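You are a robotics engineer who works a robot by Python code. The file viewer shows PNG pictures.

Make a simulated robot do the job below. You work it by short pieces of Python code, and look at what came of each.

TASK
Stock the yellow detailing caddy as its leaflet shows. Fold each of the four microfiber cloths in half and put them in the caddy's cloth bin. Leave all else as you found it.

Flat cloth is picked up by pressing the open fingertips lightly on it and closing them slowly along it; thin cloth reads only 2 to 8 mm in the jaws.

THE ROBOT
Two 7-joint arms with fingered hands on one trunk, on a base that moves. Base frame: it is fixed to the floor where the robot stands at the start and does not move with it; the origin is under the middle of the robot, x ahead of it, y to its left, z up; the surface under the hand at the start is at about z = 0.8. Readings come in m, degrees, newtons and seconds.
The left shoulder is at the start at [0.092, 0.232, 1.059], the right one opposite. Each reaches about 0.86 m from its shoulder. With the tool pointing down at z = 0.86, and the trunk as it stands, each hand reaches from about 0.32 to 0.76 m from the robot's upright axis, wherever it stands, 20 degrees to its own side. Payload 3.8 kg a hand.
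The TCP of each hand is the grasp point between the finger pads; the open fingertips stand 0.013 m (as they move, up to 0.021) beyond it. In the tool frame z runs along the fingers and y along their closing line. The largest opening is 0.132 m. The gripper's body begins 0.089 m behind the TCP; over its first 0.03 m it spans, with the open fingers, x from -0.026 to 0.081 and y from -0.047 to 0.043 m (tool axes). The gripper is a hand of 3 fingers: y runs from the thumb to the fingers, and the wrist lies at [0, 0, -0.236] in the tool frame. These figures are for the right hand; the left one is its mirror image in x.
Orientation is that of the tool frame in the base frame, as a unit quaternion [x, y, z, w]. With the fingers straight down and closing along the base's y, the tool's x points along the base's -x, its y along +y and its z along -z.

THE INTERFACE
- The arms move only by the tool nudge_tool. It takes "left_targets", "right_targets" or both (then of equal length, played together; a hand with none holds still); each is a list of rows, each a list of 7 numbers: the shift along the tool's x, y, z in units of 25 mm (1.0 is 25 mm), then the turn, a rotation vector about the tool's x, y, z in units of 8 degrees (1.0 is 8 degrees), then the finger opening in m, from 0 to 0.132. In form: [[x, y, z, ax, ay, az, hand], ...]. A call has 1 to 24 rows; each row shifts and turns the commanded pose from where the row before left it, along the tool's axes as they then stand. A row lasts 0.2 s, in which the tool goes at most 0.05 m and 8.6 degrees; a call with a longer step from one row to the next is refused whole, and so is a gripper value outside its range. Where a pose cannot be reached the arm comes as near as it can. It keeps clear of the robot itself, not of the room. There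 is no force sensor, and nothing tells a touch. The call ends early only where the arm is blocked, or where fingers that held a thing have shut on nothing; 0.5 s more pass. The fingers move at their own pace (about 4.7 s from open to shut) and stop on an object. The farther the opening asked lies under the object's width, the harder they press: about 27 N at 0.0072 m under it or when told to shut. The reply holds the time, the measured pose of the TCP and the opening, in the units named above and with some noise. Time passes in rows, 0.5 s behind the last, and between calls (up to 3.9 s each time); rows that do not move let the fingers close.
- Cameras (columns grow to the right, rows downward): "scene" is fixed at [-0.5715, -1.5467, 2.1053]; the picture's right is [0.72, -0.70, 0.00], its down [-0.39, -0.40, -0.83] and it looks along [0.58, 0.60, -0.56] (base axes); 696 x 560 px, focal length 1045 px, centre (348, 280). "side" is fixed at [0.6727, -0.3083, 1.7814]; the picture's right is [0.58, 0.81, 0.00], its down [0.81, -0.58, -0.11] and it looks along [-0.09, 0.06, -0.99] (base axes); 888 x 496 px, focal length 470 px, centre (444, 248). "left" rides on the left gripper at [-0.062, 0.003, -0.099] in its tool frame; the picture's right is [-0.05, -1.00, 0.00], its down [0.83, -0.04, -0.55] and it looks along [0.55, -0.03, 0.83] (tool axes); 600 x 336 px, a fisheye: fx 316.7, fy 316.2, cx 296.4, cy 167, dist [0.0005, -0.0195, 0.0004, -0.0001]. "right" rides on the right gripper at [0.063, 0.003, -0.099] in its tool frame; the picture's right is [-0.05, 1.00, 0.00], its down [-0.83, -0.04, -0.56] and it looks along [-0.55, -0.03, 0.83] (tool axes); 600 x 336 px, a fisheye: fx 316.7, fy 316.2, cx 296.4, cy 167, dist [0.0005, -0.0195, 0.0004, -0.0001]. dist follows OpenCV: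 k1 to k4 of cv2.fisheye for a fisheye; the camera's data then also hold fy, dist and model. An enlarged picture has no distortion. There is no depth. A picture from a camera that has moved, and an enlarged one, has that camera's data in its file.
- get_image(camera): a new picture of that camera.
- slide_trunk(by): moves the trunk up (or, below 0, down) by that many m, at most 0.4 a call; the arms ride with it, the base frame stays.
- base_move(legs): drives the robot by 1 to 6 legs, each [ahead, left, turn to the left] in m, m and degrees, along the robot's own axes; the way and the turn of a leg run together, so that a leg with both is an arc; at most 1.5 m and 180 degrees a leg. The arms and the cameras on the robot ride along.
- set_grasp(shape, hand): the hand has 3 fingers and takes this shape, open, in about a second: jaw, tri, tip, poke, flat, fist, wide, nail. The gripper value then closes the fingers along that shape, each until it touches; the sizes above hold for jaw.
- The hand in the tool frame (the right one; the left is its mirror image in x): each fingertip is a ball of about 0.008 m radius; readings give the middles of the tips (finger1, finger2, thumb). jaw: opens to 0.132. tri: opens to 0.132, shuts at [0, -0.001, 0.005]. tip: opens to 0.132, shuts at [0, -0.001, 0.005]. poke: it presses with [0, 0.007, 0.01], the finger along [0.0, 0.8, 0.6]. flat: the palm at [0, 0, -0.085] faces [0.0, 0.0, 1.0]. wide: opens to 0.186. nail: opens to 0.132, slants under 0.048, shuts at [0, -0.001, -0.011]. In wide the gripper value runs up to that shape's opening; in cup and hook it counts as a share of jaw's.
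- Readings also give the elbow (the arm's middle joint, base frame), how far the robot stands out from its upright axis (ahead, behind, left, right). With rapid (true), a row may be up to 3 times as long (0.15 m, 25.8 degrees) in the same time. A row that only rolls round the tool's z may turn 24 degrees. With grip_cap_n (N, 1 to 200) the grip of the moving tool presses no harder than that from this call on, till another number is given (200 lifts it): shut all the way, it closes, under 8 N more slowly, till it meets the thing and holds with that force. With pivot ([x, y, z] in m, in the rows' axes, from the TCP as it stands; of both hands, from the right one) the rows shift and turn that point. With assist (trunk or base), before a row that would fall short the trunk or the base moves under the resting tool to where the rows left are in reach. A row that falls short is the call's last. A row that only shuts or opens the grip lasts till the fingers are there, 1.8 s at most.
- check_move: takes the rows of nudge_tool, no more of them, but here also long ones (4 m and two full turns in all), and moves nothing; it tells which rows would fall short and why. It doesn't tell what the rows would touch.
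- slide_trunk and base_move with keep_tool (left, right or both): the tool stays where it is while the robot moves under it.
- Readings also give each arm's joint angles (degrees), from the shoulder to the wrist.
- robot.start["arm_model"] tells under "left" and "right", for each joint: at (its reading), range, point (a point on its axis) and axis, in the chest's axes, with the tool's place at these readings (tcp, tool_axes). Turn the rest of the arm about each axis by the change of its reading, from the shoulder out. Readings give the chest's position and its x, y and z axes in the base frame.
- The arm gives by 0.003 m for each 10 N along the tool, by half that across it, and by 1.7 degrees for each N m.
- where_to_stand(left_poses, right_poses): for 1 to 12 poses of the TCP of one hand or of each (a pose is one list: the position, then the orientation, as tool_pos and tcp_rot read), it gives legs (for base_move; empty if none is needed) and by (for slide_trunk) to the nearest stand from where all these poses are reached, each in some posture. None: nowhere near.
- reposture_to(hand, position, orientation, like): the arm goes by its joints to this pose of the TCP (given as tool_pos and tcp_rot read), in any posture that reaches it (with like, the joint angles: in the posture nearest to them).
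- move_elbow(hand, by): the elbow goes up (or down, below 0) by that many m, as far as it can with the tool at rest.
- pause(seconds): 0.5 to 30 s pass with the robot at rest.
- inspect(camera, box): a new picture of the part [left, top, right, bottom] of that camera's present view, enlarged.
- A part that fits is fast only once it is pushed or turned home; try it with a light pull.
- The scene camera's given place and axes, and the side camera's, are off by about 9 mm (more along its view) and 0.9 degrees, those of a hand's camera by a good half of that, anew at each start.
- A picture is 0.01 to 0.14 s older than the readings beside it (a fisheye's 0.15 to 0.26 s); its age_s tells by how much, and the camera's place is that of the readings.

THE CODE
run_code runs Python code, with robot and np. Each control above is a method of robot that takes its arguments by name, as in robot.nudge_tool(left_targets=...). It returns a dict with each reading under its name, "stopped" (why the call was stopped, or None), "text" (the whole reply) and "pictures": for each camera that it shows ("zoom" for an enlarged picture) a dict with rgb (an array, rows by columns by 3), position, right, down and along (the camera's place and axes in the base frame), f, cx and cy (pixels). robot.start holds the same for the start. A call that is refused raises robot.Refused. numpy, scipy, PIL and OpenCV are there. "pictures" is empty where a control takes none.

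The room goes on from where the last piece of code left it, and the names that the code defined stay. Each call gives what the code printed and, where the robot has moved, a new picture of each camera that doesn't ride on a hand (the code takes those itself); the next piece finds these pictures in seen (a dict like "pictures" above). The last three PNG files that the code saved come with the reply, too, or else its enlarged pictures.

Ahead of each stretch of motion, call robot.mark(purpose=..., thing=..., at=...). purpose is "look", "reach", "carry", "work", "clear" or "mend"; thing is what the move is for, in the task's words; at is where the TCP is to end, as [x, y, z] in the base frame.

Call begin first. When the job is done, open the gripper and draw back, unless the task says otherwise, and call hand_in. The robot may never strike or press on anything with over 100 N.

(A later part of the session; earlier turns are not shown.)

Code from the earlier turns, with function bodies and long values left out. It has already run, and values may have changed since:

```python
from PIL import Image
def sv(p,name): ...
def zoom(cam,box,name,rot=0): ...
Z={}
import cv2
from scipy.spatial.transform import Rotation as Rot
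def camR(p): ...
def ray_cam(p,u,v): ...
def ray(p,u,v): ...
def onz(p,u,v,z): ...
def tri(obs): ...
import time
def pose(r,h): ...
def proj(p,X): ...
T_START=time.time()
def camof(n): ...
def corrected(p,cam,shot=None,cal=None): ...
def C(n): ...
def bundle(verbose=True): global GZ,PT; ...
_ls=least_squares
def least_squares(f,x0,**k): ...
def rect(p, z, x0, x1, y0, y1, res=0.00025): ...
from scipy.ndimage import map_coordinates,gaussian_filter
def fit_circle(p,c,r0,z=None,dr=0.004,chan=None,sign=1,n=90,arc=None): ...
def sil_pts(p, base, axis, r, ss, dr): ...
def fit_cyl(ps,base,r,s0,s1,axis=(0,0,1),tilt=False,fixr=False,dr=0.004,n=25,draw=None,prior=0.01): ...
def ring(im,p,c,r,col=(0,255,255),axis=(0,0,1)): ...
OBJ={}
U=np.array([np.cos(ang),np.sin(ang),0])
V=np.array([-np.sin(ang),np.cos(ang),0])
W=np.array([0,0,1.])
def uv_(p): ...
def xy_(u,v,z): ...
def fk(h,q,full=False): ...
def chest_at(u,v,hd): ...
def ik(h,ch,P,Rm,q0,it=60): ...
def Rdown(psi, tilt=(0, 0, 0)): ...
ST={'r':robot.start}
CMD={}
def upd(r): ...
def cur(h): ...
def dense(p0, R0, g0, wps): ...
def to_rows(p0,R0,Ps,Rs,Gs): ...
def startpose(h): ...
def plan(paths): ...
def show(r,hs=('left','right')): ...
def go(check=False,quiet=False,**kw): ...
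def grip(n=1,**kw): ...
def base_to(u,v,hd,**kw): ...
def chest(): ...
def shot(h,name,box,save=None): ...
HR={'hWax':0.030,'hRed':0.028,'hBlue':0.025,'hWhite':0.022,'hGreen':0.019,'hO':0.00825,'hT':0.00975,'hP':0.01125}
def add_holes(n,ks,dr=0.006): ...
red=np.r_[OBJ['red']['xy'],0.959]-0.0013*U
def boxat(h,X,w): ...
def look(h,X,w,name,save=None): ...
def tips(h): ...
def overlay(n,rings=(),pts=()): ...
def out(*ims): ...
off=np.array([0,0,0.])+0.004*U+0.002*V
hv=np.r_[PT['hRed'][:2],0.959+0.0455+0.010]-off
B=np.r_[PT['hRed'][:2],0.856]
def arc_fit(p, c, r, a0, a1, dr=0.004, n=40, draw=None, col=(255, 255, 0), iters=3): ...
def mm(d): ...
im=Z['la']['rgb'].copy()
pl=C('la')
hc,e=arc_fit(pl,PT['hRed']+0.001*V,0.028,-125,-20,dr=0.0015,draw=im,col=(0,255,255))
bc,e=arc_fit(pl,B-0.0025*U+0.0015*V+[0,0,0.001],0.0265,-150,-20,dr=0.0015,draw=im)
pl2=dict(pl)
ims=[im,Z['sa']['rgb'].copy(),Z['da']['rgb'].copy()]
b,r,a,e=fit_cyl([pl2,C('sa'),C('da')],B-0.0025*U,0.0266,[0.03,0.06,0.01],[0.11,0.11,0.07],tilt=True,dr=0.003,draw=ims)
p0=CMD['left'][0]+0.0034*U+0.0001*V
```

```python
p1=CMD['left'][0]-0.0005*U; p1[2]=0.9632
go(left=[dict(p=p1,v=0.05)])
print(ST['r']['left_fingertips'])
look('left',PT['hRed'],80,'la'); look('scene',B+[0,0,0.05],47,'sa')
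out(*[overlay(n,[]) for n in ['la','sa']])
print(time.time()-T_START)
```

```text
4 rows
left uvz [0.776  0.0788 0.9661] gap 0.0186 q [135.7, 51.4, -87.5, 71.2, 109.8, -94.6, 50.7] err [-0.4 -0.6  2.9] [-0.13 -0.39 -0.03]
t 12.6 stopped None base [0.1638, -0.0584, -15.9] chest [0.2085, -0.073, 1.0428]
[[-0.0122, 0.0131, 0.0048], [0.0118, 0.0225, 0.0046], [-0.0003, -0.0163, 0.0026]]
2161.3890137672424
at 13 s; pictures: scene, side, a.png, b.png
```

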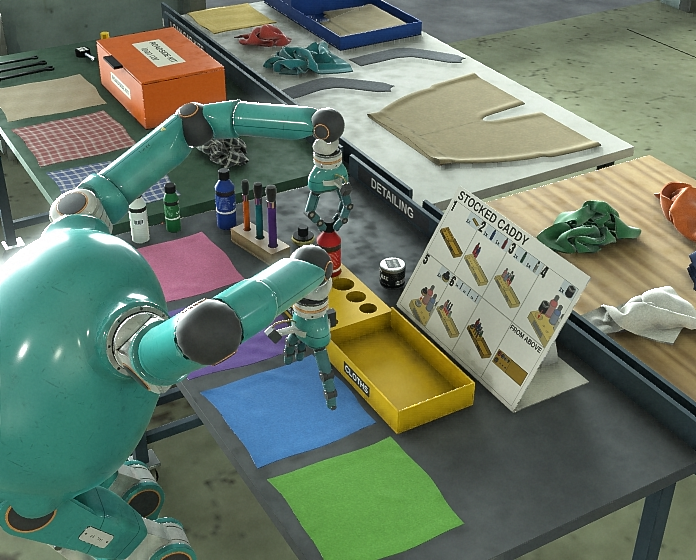

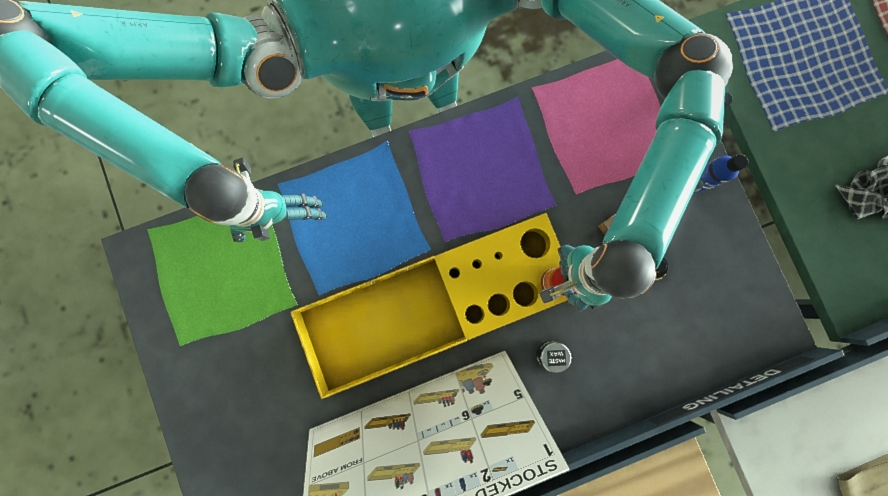

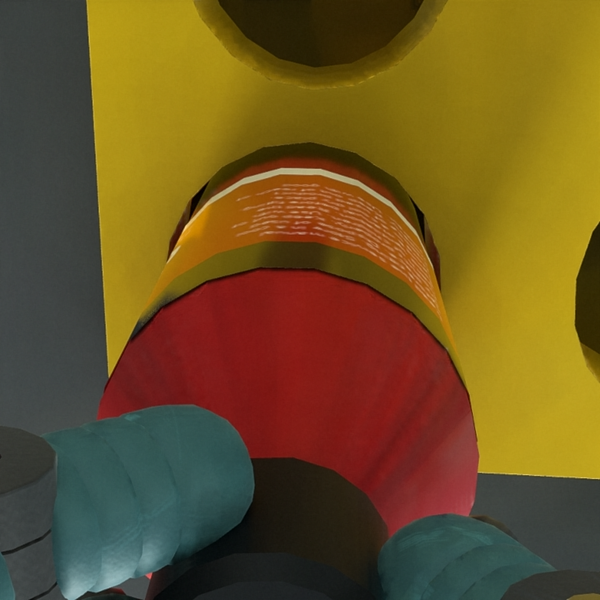

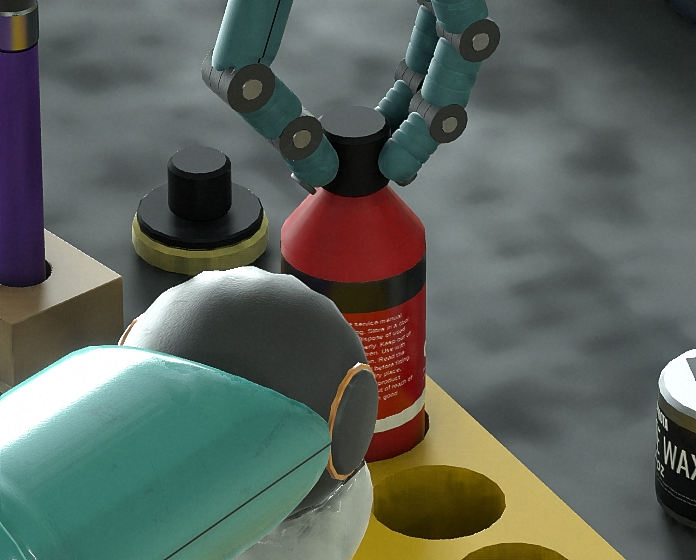

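```python
p=CMD['left'][0]
blue=np.r_[OBJ['blue']['xy'],0.9535-0.0085]-0.0003*U
path=[dict(p=p+[0,0,0.035],g=0.05,v=0.12,b=0.02),dict(p=xy_(0.74,0.2,1.035),b=0.05),dict(p=np.r_[blue[:2],1.025],b=0.045),dict(p=blue,v=0.1,g=0.046)]
r=go(check=True,left=path)
if 'every row' in r['text']:
    robot.mark(purpose='clear',thing='red bottle',at=(p+[0,0,0.035]).tolist())
    go(left=[dict(p=p+[0,0,0.002],g=0.04)],quiet=True) if False else grip(left=0.042)
    robot.mark(purpose='reach',thing='blue bottle',at=blue.tolist())
    go(left=path)
    look('left',blue-[0,0,0.02],110,'la'); look('scene',blue-[0,0,0.03],47,'sa')
    out(*[overlay(n,[(np.r_[OBJ['blue']['xy'],0.9535],0.012)],tips('left')) for n in ['la','sa']])
```

```text
24 rows: every row is in reach
left fingertips at the last pose, as now bent (base frame): [[0.794, 0.258, 0.94], [0.807, 0.28, 0.94], [0.768, 0.277, 0.942]]
left uvz [0.7768 0.08   0.9639] gap 0.0432 q [135.6, 51.4, -87.6, 71.2, 109.8, -94.6, 50.7] err [0.6 0.4 0.7] [ 0.14 -0.18 -0.03]
t 13.9 stopped None base [0.1638, -0.0584, -15.9] chest [0.2089, -0.0729, 1.0428]
16 rows
left uvz [0.6956 0.4525 0.9444] gap 0.0461 q [127.0, 99.5, -89.5, 83.9, 104.9, -95.9, 13.8] err [ 1.2 -0.4 -0.6] [ 0.05 -0.25 -0.03]
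t 17.5 stopped None base [0.1638, -0.0584, -15.9] chest [0.2089, -0.0729, 1.0429]
at 18 s; pictures: scene, side, a.png, b.png
```

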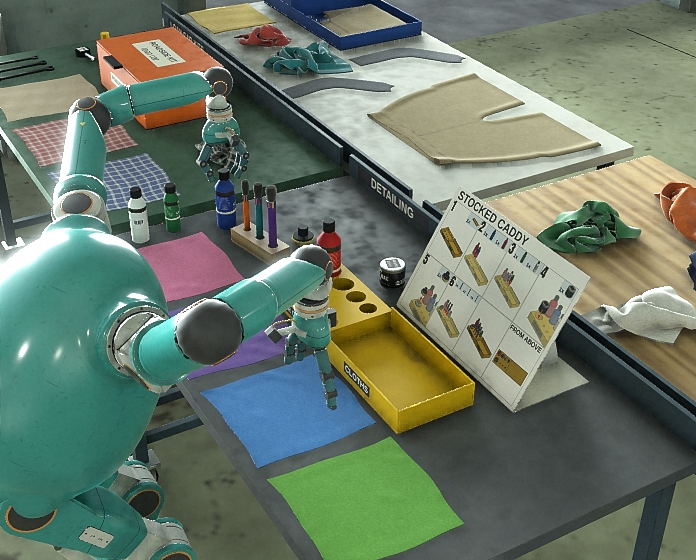

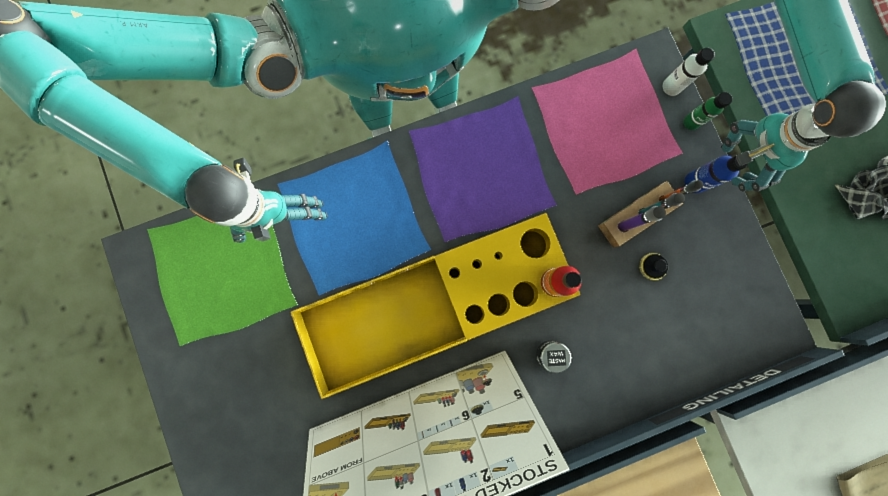

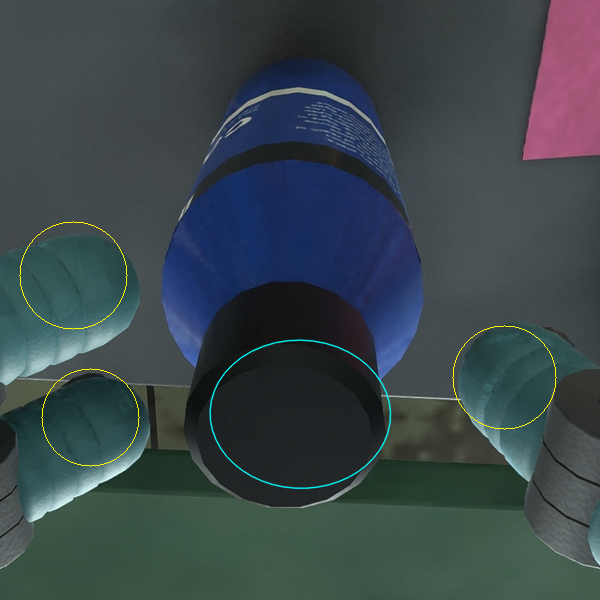

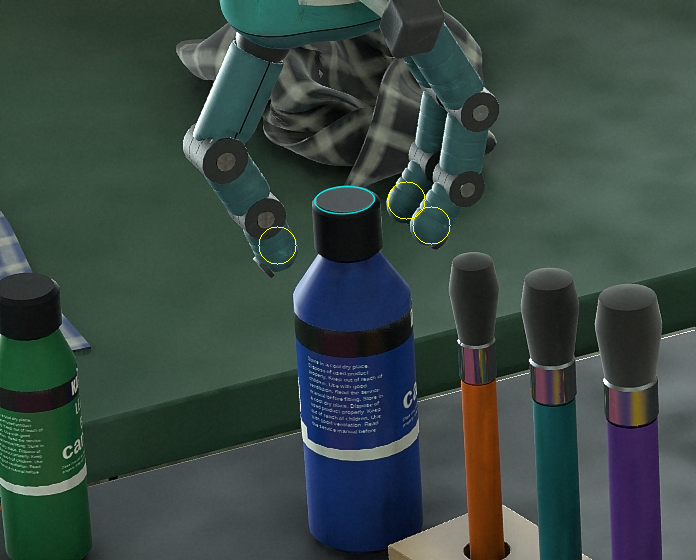

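```python
grip(left=0.018,grip_cap_n=20); print(ST['r']['left_fingertips'])
zg=cur('left')[0][2]
robot.mark(purpose='carry',thing='blue bottle',at=[*PT['hBlue'][:2],zg+0.006])
hv=np.r_[PT['hBlue'][:2],zg+0.0455+0.010]-0.0005*U-0.0005*V
zc=zg+0.064
path=[dict(p=blue+[0,0,0.03],v=0.1,b=0.02),dict(p=xy_(0.62,0.39,zc),b=0.04,v=0.18),dict(p=xy_(0.62,0.2,zc),b=0.05,v=0.2),dict(p=xy_(0.68,0.017,zc),b=0.06,v=0.2),dict(p=hv+[0,0,0.005],b=0.01,v=0.12),dict(p=hv,v=0.06)]
r=go(check=True,left=path)
def hover_look(hk,zb,rb,w=80):
    B=np.r_[PT[hk][:2],zb]
    look('left',B,w,'la'); look('scene',B+[0,0,0.04],47,'sa'); look('side',B+[0,0,0.02],42,'da')
    out(*[overlay(n,[(PT[hk],HR[hk]),(B,rb,(255,0,255))]) for n in ['la','sa','da']])
if 'every row' in r['text'] and ST['r']['left_finger_gap']>0.019:
    go(left=path); print(ST['r']['left_fingertips'])
    hover_look('hBlue',0.8565,0.0235)
```

```text
left uvz [0.6956 0.4525 0.9451] gap 0.0214 q [127.1, 99.5, -89.4, 83.9, 104.9, -95.9, 13.8] err [ 1.2 -0.4  0.1] [ 0.03 -0.41 -0.03]
t 19.0 stopped None base [0.1638, -0.0584, -15.9] chest [0.2088, -0.0729, 1.0429]
[[-0.0122, 0.0153, 0.0036], [0.0118, 0.0205, 0.0051], [-0.0006, -0.0169, 0.0028]]
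19 rows: every row is in reach
left fingertips at the last pose, as now bent (base frame): [[0.769, -0.183, 0.997], [0.78, -0.161, 0.996], [0.741, -0.164, 0.998]]
19 rows
left uvz [0.7764 0.0182 1.0007] gap 0.0195 q [140.5, 41.1, -88.0, 59.8, 112.8, -97.9, 51.0] err [-0.2  0.2  0.1] [-0.09 -0.07 -0.1 ]
t 23.4 stopped None base [0.1638, -0.0584, -15.9] chest [0.2091, -0.0729, 1.0426]
[[-0.0119, 0.0159, 0.0053], [0.0118, 0.0205, 0.0051], [0.0002, -0.0178, 0.0036]]
at 23 s; pictures: scene, side, a.png, b.png, c.png
```

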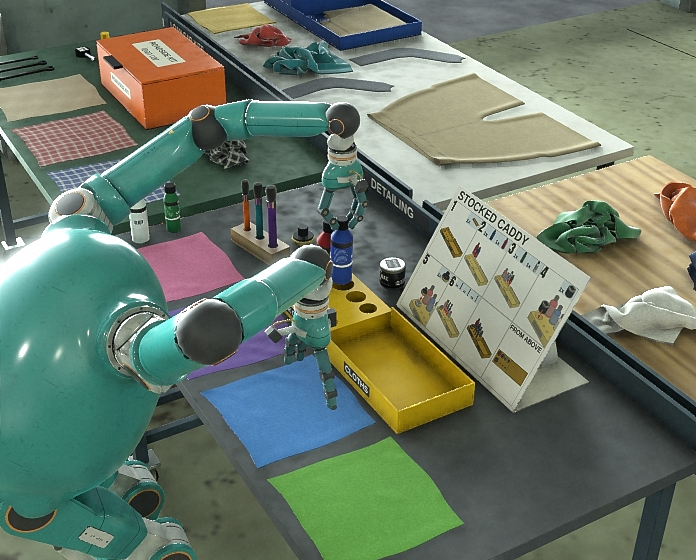

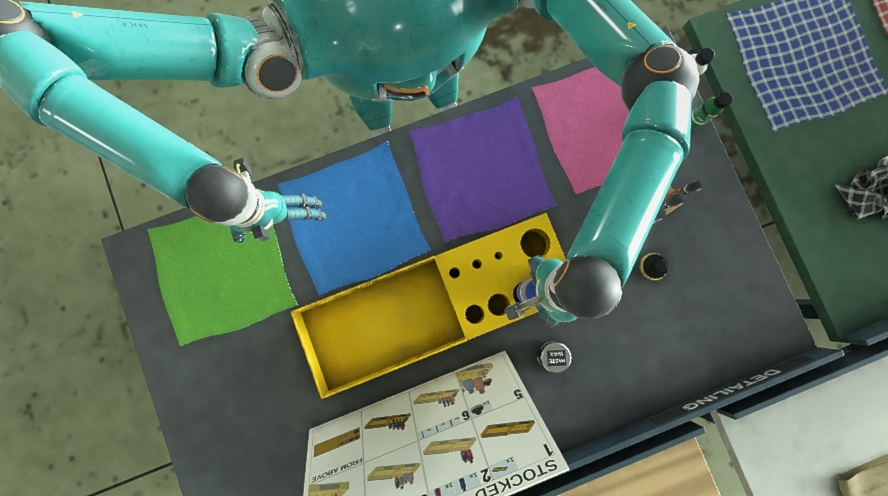

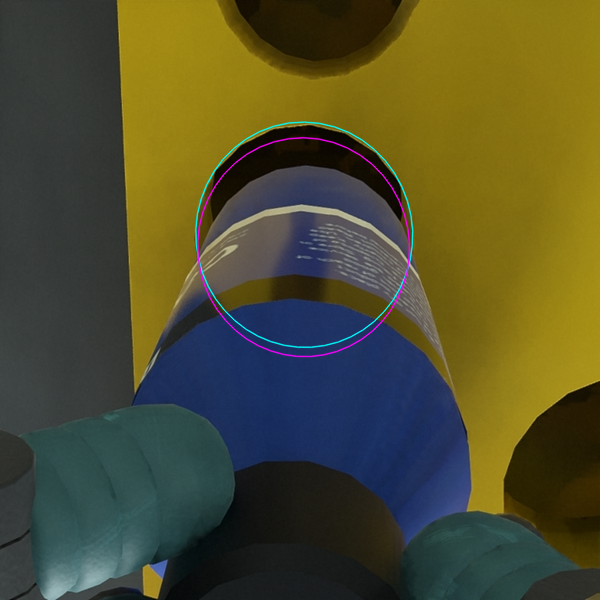

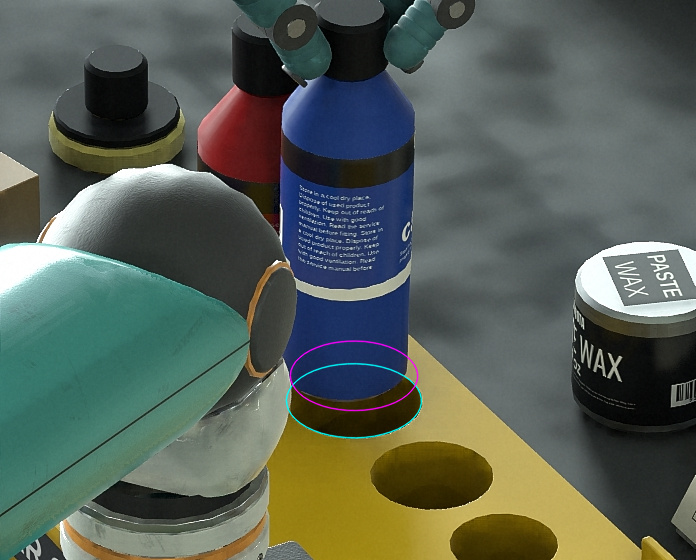

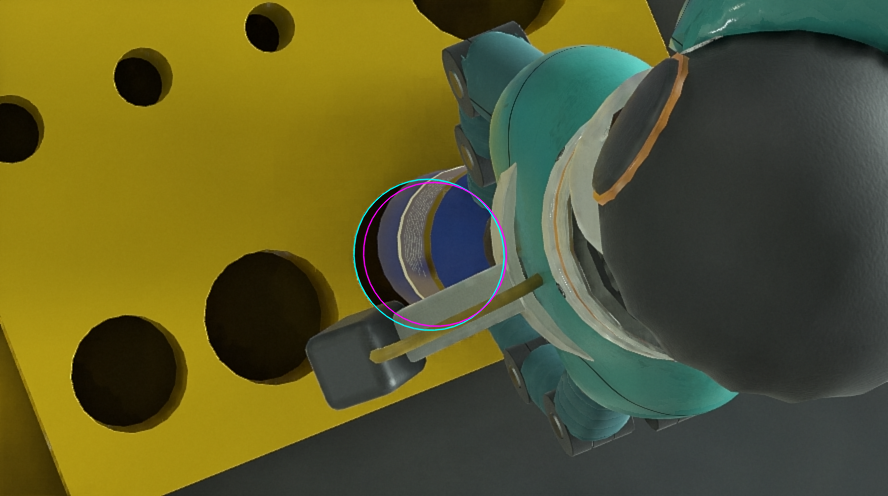

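```python
def grasp_centre(h='left'):
    T=tips(h); t,R=cur(h); F=np.array(ST['r'][h+'_fingertips'])
    A=2*(F[1:,:2]-F[0,:2]); b=(F[1:,:2]**2).sum(1)-(F[0,:2]**2).sum(); c=np.linalg.solve(A,b)
    return t+R.apply([c[0],c[1],F[:,2].mean()]),np.linalg.norm(F[0,:2]-c)-0.008
def meas(hk,zb,rb,guess,harc=(-150,-30),barc=(-150,-30),dr=0.002,side=True,hg=(0.0,0.001)):
    im=Z['la']['rgb'].copy(); pl=C('la')
    hc,e=arc_fit(pl,PT[hk]+hg[0]*U+hg[1]*V,HR[hk],*harc,dr=dr,draw=im,col=(0,255,255)); print('hole',mm(hc-PT[hk]),round(e,2))
    g=np.r_[hc[:2],zb]+guess[0]*U+guess[1]*V
    bc,e=arc_fit(pl,g,rb,*barc,dr=dr,draw=im); d=bc-hc; d[2]=0; print('bottom-hole',mm(d),round(e,2))
    ims=[im]
    for n,arc in [('sa',(-170,-60)),('da',(-150,-60))][:1+side]:
        i2=Z[n]['rgb'].copy(); b2,e=arc_fit(C(n),np.r_[PT[hk][:2],zb]+d,rb,*arc,dr=0.0015 if n=='da' else 0.003,draw=i2); print(n,mm(b2-PT[hk]),round(e,2)); ims.append(i2)
    gc,rr=grasp_centre(); ax=gc-bc; ax/=np.linalg.norm(ax); print('grasp r',rr,'lean',np.degrees(uv_(ax)[:2]))
    out(*ims); return bc,hc,ax
bc,hc,ax=meas('hBlue',0.857,0.0235,(0,0.0055))
```

```text
hole [-0.1  0.8  0. ] 0.1
bottom-hole [-1.   4.5  0. ] 0.07
sa [-0.8  6.7 11.5] 0.25
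da [-1.5  5.4 11.5] 0.1
grasp r 0.012245579995966264 lean [ 1.0486 -1.0652]
at 23 s; pictures: a.png, b.png, c.png
```

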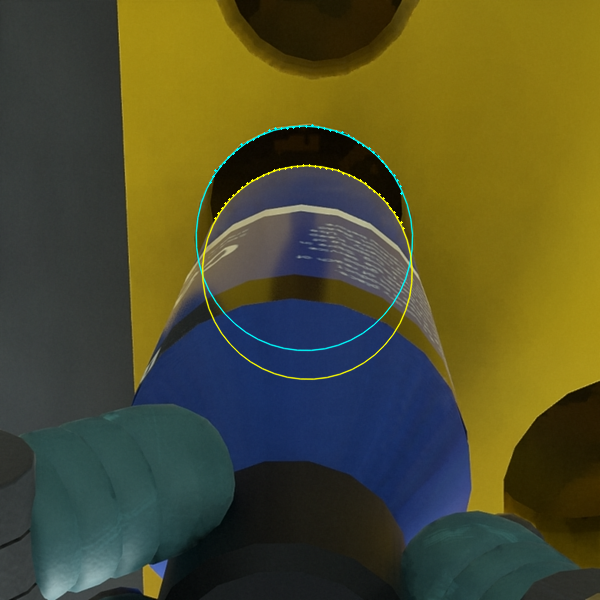

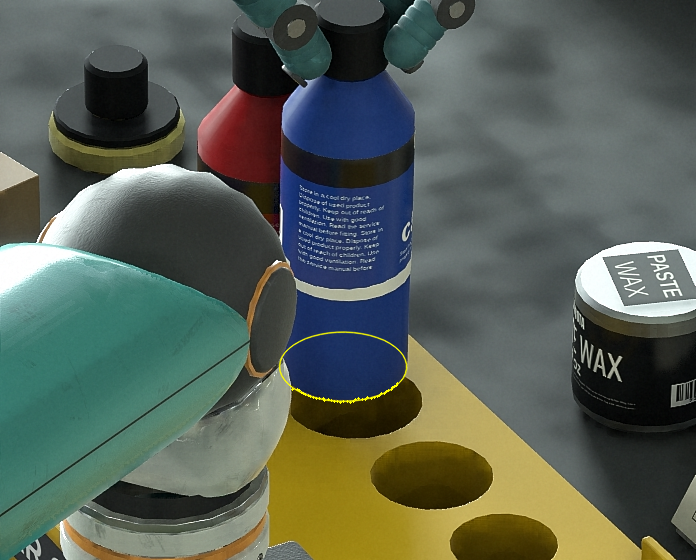

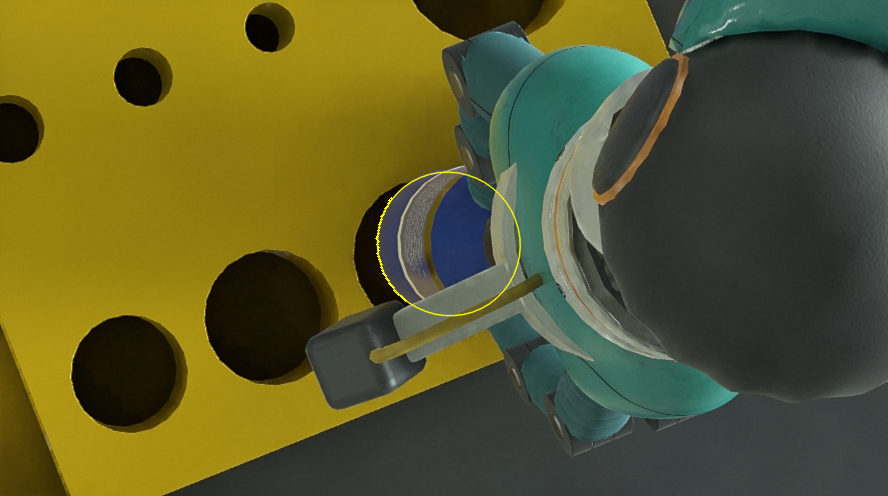

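```python
def corr_enter(bc,d,ax,z_down,k=1.0,pre=0.004):
    p,R=CMD['left']; rv=np.cross(ax,W)*k; Rc=Rot.from_rotvec(rv)
    p0=bc+Rc.apply(p-bc)-d[0]*U-d[1]*V
    go(left=[dict(p=p0-[0,0,pre],R=Rc*R,v=0.04),dict(p=p0-[0,0,z_down],v=0.035)]); print(ST['r']['left_fingertips'])
corr_enter(bc,(-0.0011,0.0048),ax,0.017)
look('left',PT['hBlue'],80,'la'); out(overlay('la'))
```

```text
4 rows
left uvz [0.775  0.0159 0.9838] gap 0.0195 q [138.9, 42.8, -87.6, 64.4, 111.8, -94.6, 53.1] err [-0.1 -0.1  0.1] [-0.12 -0.05 -0.1 ]
t 24.5 stopped None base [0.1638, -0.0584, -15.9] chest [0.2091, -0.0729, 1.0426]
[[-0.0119, 0.0159, 0.0053], [0.0118, 0.0205, 0.0051], [0.0002, -0.0178, 0.0036]]
at 25 s; pictures: scene, side, a.png
```

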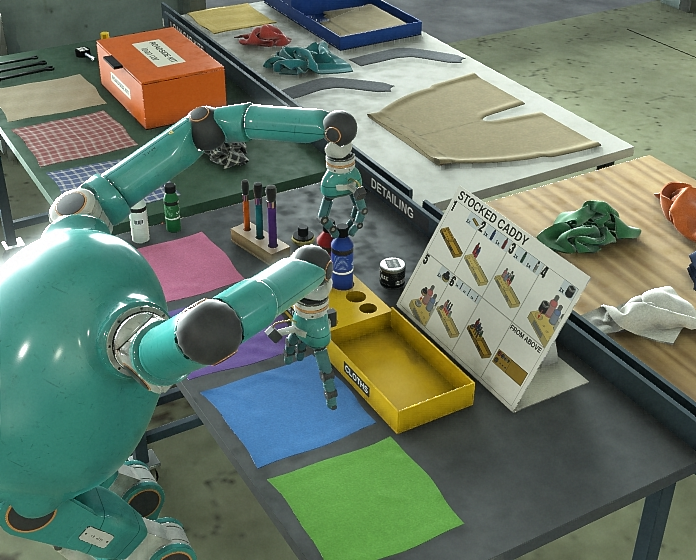

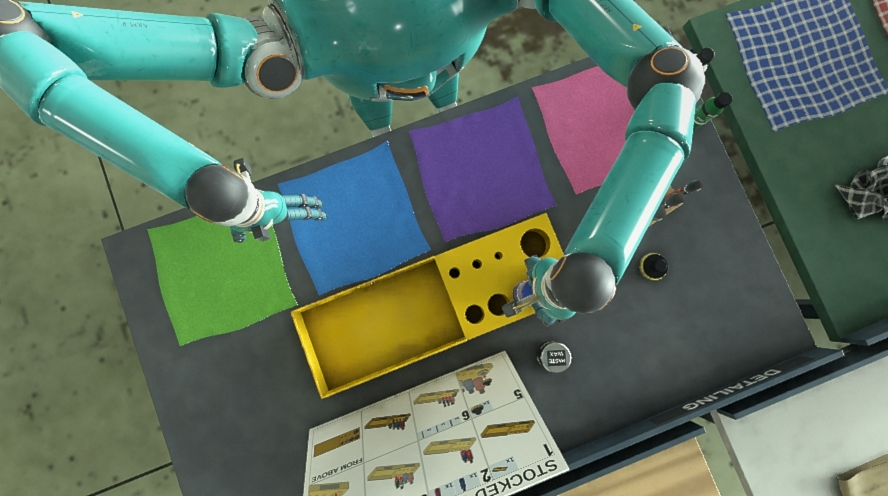

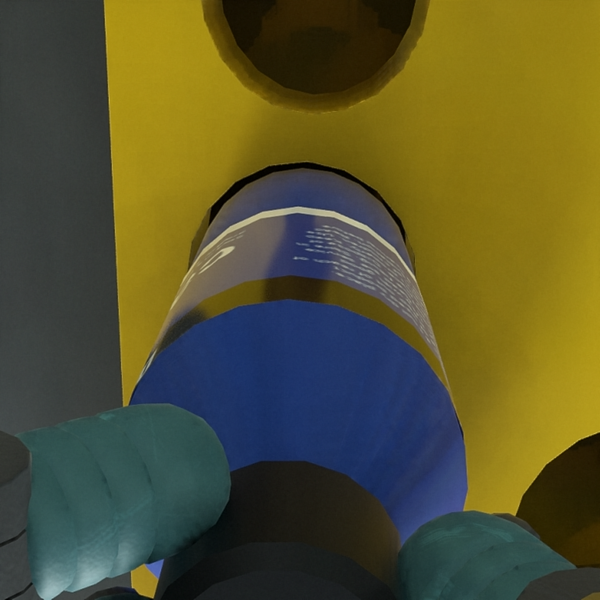

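```python
def seat(z,thing,g=0.042):
    p=CMD['left'][0].copy(); p[2]=z
    r=go(left=[dict(p=p,v=0.05)])
    if cur('left')[0][2]-z>0.005: raise RuntimeError('not seated')
    robot.mark(purpose='clear',thing=thing,at=(p+[0,0,0.045]).tolist())
    grip(left=g); return p
p=seat(zg+0.0052,'blue bottle')
white=np.r_[OBJ['white']['xy'],0.9393-0.0085]-0.0003*U+0.001*V
path=[dict(p=np.r_[p[:2],1.008],g=0.048,v=0.14,b=0.025),dict(p=xy_(0.62,0.17,1.0),R=Rdown(0),b=0.08),dict(p=white-0.05*V+[0,0,0.035],b=0.045),dict(p=white,v=0.1,g=0.046)]
r=go(check=True,left=path)
if 'every row' in r['text']:
    robot.mark(purpose='reach',thing='white bottle',at=white.tolist())
    go(left=path)
    look('left',white-[0,0,0.02],110,'la'); look('scene',white-[0,0,0.03],47,'sa')
    out(*[overlay(n,[(np.r_[OBJ['white']['xy'],0.9393],0.012)],tips('left')) for n in ['la','sa']])
```

```text
4 rows
left uvz [0.7753 0.0159 0.9503] gap 0.0195 q [135.7, 43.5, -87.8, 67.8, 110.0, -91.4, 54.8] err [ 0.2 -0.1  0. ] [-0.1   0.11 -0.1 ]
t 25.6 stopped None base [0.1638, -0.0584, -15.9] chest [0.2092, -0.0729, 1.0426]
left uvz [0.775  0.0159 0.9508] gap 0.041 q [135.8, 43.5, -87.7, 67.8, 110.0, -91.4, 54.8] err [-0.1 -0.1  0.5] [-0.1   0.11 -0.1 ]
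t 26.8 stopped None base [0.1638, -0.0584, -15.9] chest [0.209, -0.0729, 1.0426]
19 rows: every row is in reach
left fingertips at the last pose, as now bent (base frame): [[0.613, 0.347, 0.925], [0.62, 0.37, 0.924], [0.56, 0.372, 0.926]]
19 rows
left uvz [0.4848 0.4959 0.9301] gap 0.0454 q [128.3, 137.9, -88.6, 117.7, 105.3, -99.2, 9.7] err [ 1.1  0.5 -0.7] [-0.09 -0.07 -0.1 ]
t 31.0 stopped None base [0.1638, -0.0584, -15.9] chest [0.2089, -0.0729, 1.0431]
at 31 s; pictures: scene, side, a.png, b.png
```

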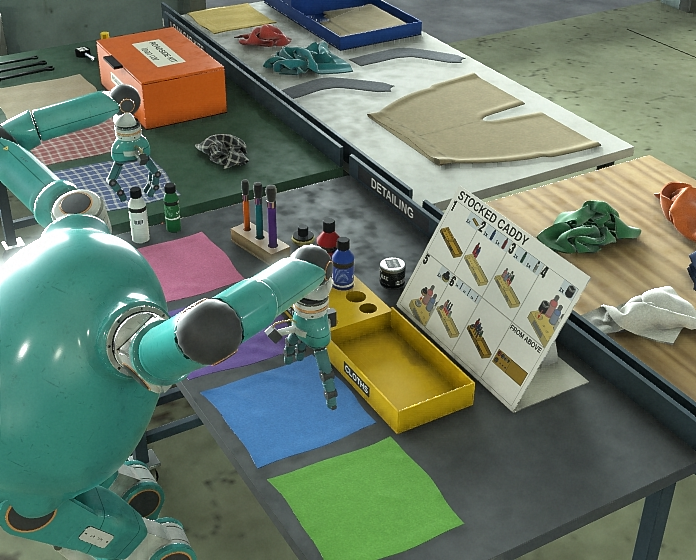

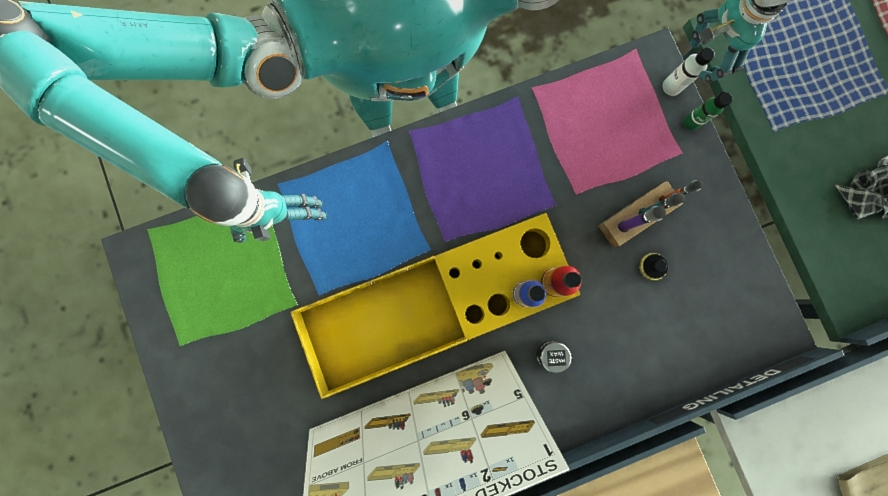

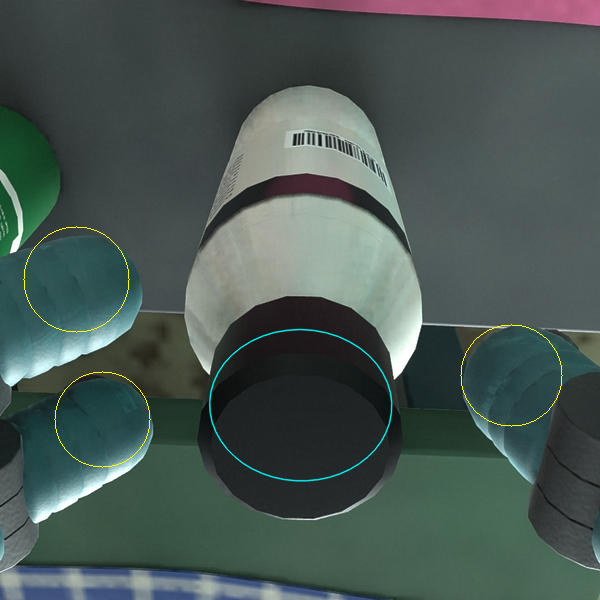

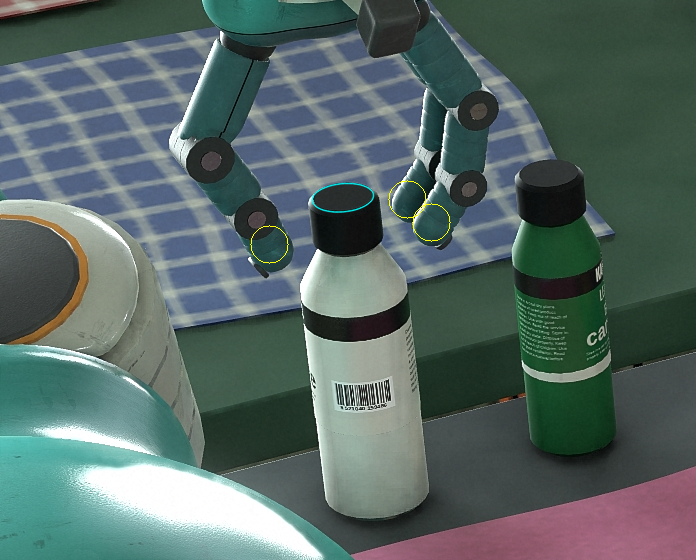

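```python
def cap_meas(k,top,rb,guess=(0,0.003),rcap=0.0135):
    im=Z['la']['rgb'].copy(); pl=C('la'); c0=np.r_[OBJ[k]['xy'],0]; g=c0+guess[0]*U+guess[1]*V
    b,e=arc_fit(pl,g+[0,0,0.802],rb,-150,-30,dr=0.003,draw=im)
    c,e2=arc_fit(pl,g+[0,0,top-0.002],rcap,20,160,dr=0.003,draw=im,col=(0,255,255))
    t=cur('left')[0]; print('bottom-tcp',mm(b-t),round(e,2),'cap-tcp',mm(c-t),round(e2,2)); out(im); return b-t,c-t
cap_meas('white',0.9393,0.0205)
```

```text
bottom-tcp [  -0.7    4.8 -128.1] 0.1 cap-tcp [-0.8  5.4  7.2] 0.14
at 31 s; pictures: a.png
```

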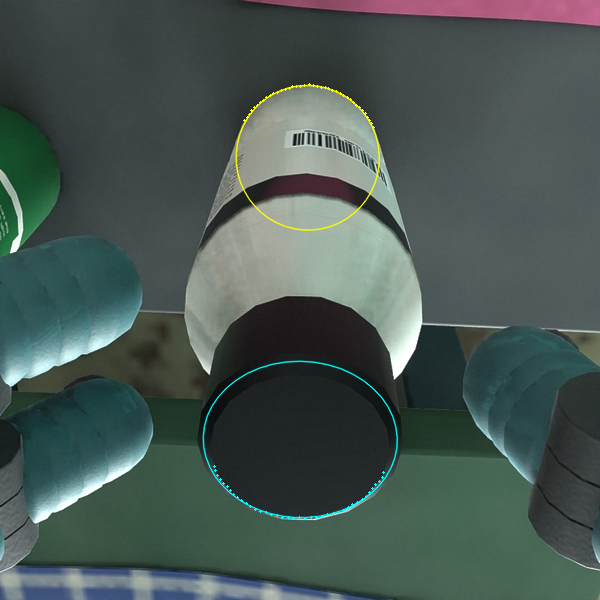

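```python
def close_at(d,g0,g,cap=20):
    p=CMD['left'][0]+d[0]*U+d[1]*V+(d[2] if len(d)>2 else 0)*W
    go(left=[dict(p=p,g=g0,v=0.04)],quiet=True)
    grip(left=g,grip_cap_n=cap); print(ST['r']['left_fingertips']); return p
p=close_at((-0.0018,0.004),0.034,0.018)
zg=cur('left')[0][2]-0.0005
robot.mark(purpose='carry',thing='white bottle',at=[*PT['hWhite'][:2],zg+0.006])
hv=np.r_[PT['hWhite'][:2],zg+0.0455+0.010]-0.0005*U-0.001*V
zc=zg+0.064
path=[dict(p=p+[0,0,0.025],v=0.1,b=0.02),dict(p=xy_(0.57,0.25,zc),b=0.06,v=0.2),dict(p=xy_(0.69,-0.04,zc),b=0.07,v=0.2),dict(p=hv+[0,0,0.005],b=0.01,v=0.12),dict(p=hv,v=0.06)]
r=go(check=True,left=path)
if 'every row' in r['text'] and ST['r']['left_finger_gap']>0.019:
    go(left=path); print(ST['r']['left_fingertips'])
    hover_look('hWhite',0.8565,0.0205)
    bc,hc,ax=meas('hWhite',0.857,0.0205,(0,0.002),dr=0.003,side=False)
```

```text
left uvz [0.4833 0.4997 0.9299] gap 0.0214 q [128.2, 138.2, -88.7, 117.3, 105.1, -99.2, 9.0] err [ 1.4  0.3 -0.9] [-0.09 -0.07 -0.1 ]
t 33.5 stopped None base [0.1638, -0.0584, -15.9] chest [0.2089, -0.0728, 1.0431]
[[-0.0118, 0.0197, 0.0051], [0.0123, 0.0166, 0.0048], [0.0003, -0.0176, 0.0035]]
21 rows: every row is in reach
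left fingertips at the last pose, as now bent (base frame): [[0.759, -0.24, 0.98], [0.763, -0.216, 0.98], [0.726, -0.219, 0.982]]
21 rows
left uvz [ 0.7761 -0.0388  0.9849] gap 0.0198 q [137.3, 31.2, -81.2, 51.5, 106.5, -100.0, 53.0] err [-0.2  0.2  0. ] [ 0.05 -0.25 -0.19]
t 38.1 stopped None base [0.1638, -0.0584, -15.9] chest [0.209, -0.0728, 1.0429]
[[-0.0118, 0.0197, 0.0051], [0.0123, 0.0166, 0.0048], [-0.0003, -0.0187, 0.0036]]
hole [-0.2  1.7  0. ] 0.04
bottom-hole [2.8 4.7 0. ] 0.25
sa [ 2.8  3.9 11.5] 0.22
grasp r 0.01251446780682305 lean [-0.7505 -4.2067]
at 38 s; pictures: scene, side, c.png, a.png, b.png
```

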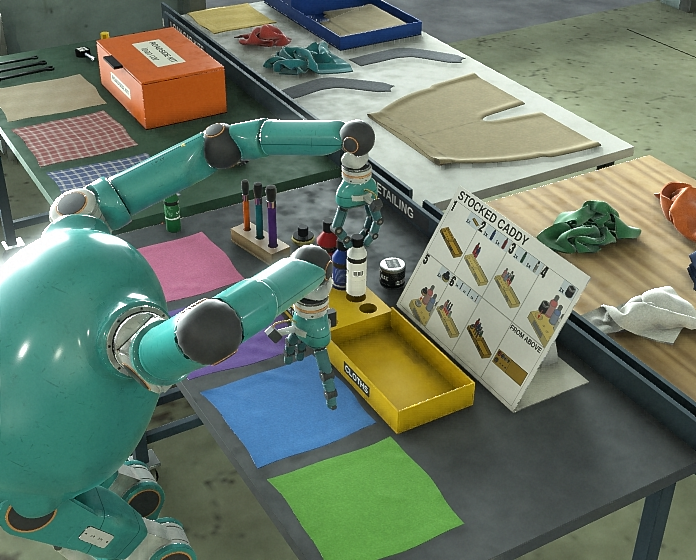

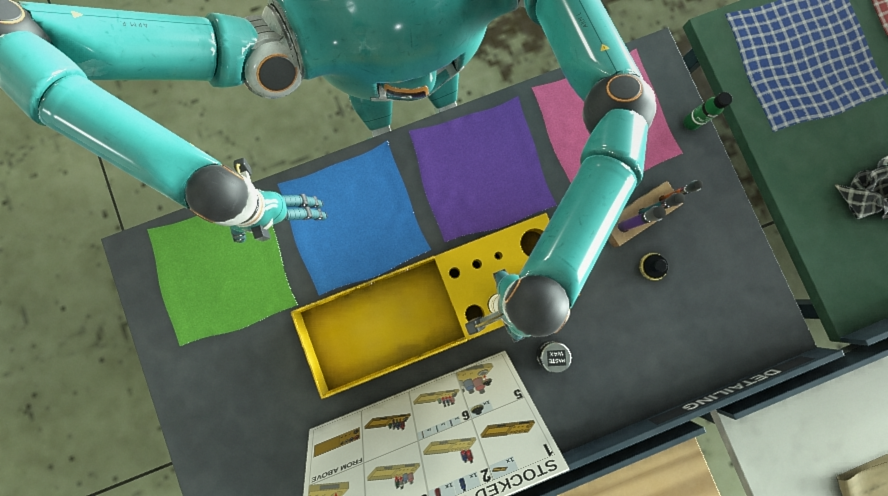

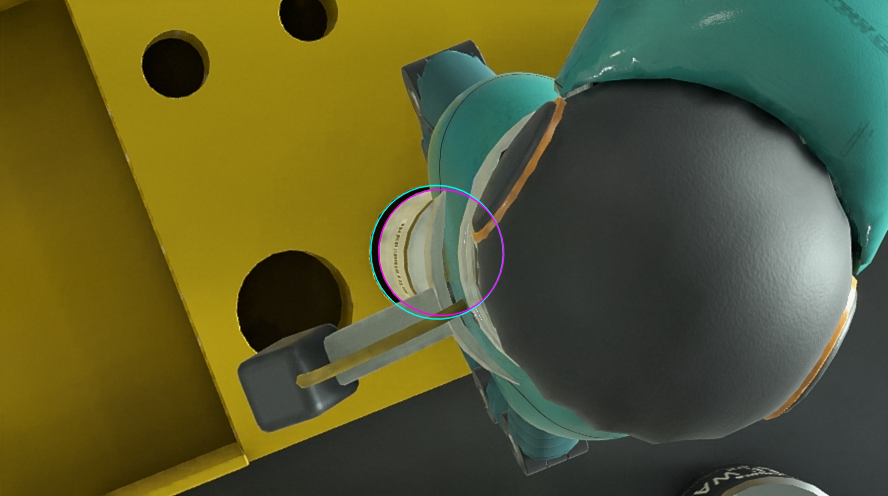

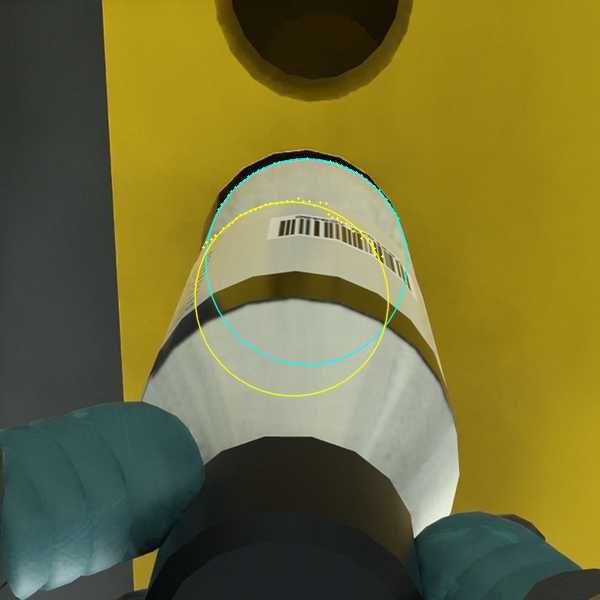

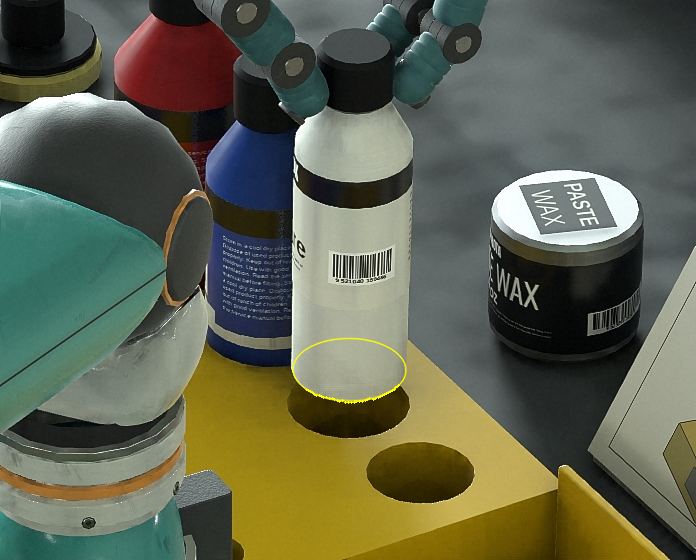

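```python
def arc_fit(p,c,r,a0,a1,dr=0.004,n=40,draw=None,col=(255,255,0),iters=3,sign=0):
    img=gaussian_filter(p['rgb'].astype(float),(0.8,0.8,0)); c=np.array(c,float)
    a=np.radians(np.linspace(a0,a1,n)); dirs=np.outer(np.cos(a),U)+np.outer(np.sin(a),V)
    for it in range(iters):
        rs=np.linspace(r-dr,r+dr,61); P=c+dirs[:,None,:]*rs[None,:,None]; uv=proj(p,P.reshape(-1,3))
        I=np.stack([map_coordinates(img[...,k],[uv[:,1],uv[:,0]],order=1,mode='nearest').reshape(n,61) for k in range(3)],-1)
        g=np.linalg.norm(np.gradient(I,axis=1),axis=2) if sign==0 else sign*np.gradient(np.log(I.sum(2)+30),axis=1)
        Q=P[np.arange(n),g.argmax(1)]
        s=_ls(lambda x:(np.linalg.norm(Q[:,:2]-x,axis=1)-r)*1000,c[:2],loss='cauchy',f_scale=0.25,x_scale=0.001); c[:2]=s.x; dr=max(dr*0.5,0.001)
    if draw is not None:
        for q in proj(p,Q): cv2.circle(draw,(int(round(q[0])),int(round(q[1]))),1,col,-1)
        ring(draw,p,c,r,col)
    return c,float(np.median(np.abs(s.fun)))
def meas(hk,zb,rb,guess,harc=(-150,-30),barc=(-150,-30),dr=0.003,side=False,hg=(0.0,0.0005)):
    im=Z['la']['rgb'].copy(); pl=C('la')
    hc,e=arc_fit(pl,PT[hk]+hg[0]*U+hg[1]*V,HR[hk],*harc,dr=0.002,draw=im,col=(0,255,255),sign=1); print('hole',mm(hc-PT[hk]),round(e,2))
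    g=np.r_[hc[:2],zb]+guess[0]*U+guess[1]*V
    bc,e=arc_fit(pl,g,rb,*barc,dr=dr,draw=im,sign=-1); d=bc-hc; d[2]=0; print('bottom-hole',mm(d),round(e,2))
    ims=[im]
    for n,arc in [('sa',(-170,-60)),('da',(-150,-60))][:1+side]:
        i2=Z[n]['rgb'].copy(); b2,e=arc_fit(C(n),np.r_[PT[hk][:2],zb]+d,rb,*arc,dr=0.0015 if n=='da' else 0.003,draw=i2,sign=-1); print(n,mm(b2-PT[hk]),round(e,2)); ims.append(i2)
    gc,rr=grasp_centre(); ax=gc-bc; ax/=np.linalg.norm(ax); print('grasp r',rr,'lean',np.degrees(uv_(ax)[:2]))
    out(*ims); return bc,hc,ax
bc,hc,ax=meas('hWhite',0.859,0.0205,(0,-0.001),side=True)
```

```text
hole [0.6 0.4 0. ] 0.09
bottom-hole [-0.7 -2.7  0. ] 0.06
sa [ 0.7  0.8 13.5] 0.25
da [-1.3 -3.7 13.5] 0.1
grasp r 0.01251446780682305 lean [ 0.5289 -0.1627]
at 38 s; pictures: a.png, b.png, c.png
```

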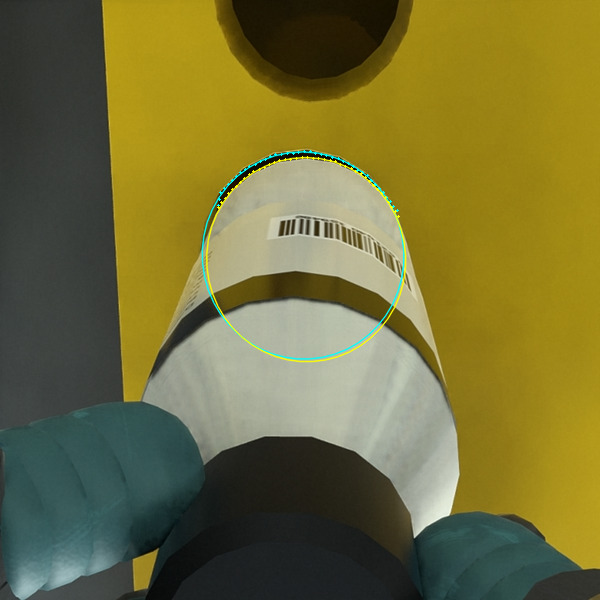

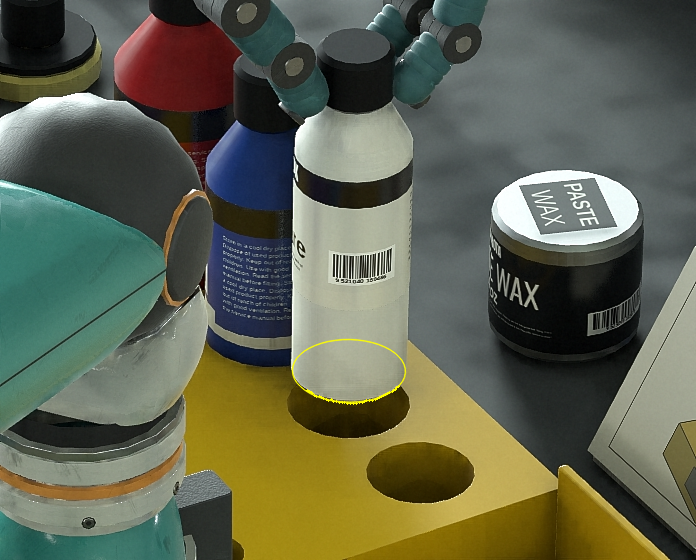

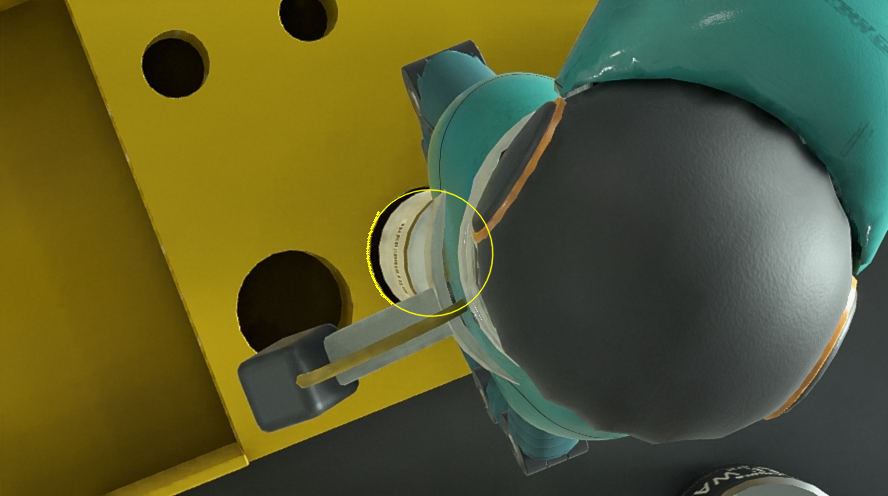

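```python
upd(robot.pause(seconds=0.5)); show(ST['r'],['left'])
hover_look('hWhite',0.858,0.0207,w=55)
bc,hc,ax=meas('hWhite',0.858,0.0207,(0,-0.001),side=False)
i2=Z['da']['rgb'].copy(); b2,e=arc_fit(C('da'),np.r_[PT['hWhite'][:2],0.858],0.0207,-180,-70,dr=0.0012,draw=i2,sign=-1); print(mm(b2-PT['hWhite']),e)
h2,e=arc_fit(C('da'),PT['hWhite'],0.022,-180,-70,dr=0.0012,draw=i2,sign=1,col=(0,255,255)); print(mm(h2-PT['hWhite']),e)
Image.fromarray(i2[150:350,330:530]).resize((600,600)).save('c.png')
```

```text
left uvz [ 0.776  -0.0388  0.9849] gap 0.0198 q [137.3, 31.2, -81.2, 51.7, 106.4, -100.0, 53.1] err [-0.3  0.2  0. ] [-0.04 -0.32 -0.1 ]
t 38.6 stopped None base [0.1638, -0.0584, -15.9] chest [0.209, -0.0729, 1.0429]
hole [-0.3 -0.1  0. ] 0.07
bottom-hole [ 0.1 -1.1  0. ] 0.05
sa [ 1.9  1.3 12.5] 0.25
grasp r 0.01251446780682305 lean [ 0.5087 -0.7356]
[-0.2 -1.2 12.5] 0.09816799583970554
[0.1 0.2 0. ] 0.1160754003866199
at 39 s; pictures: scene, side, a.png, b.png, c.png
```

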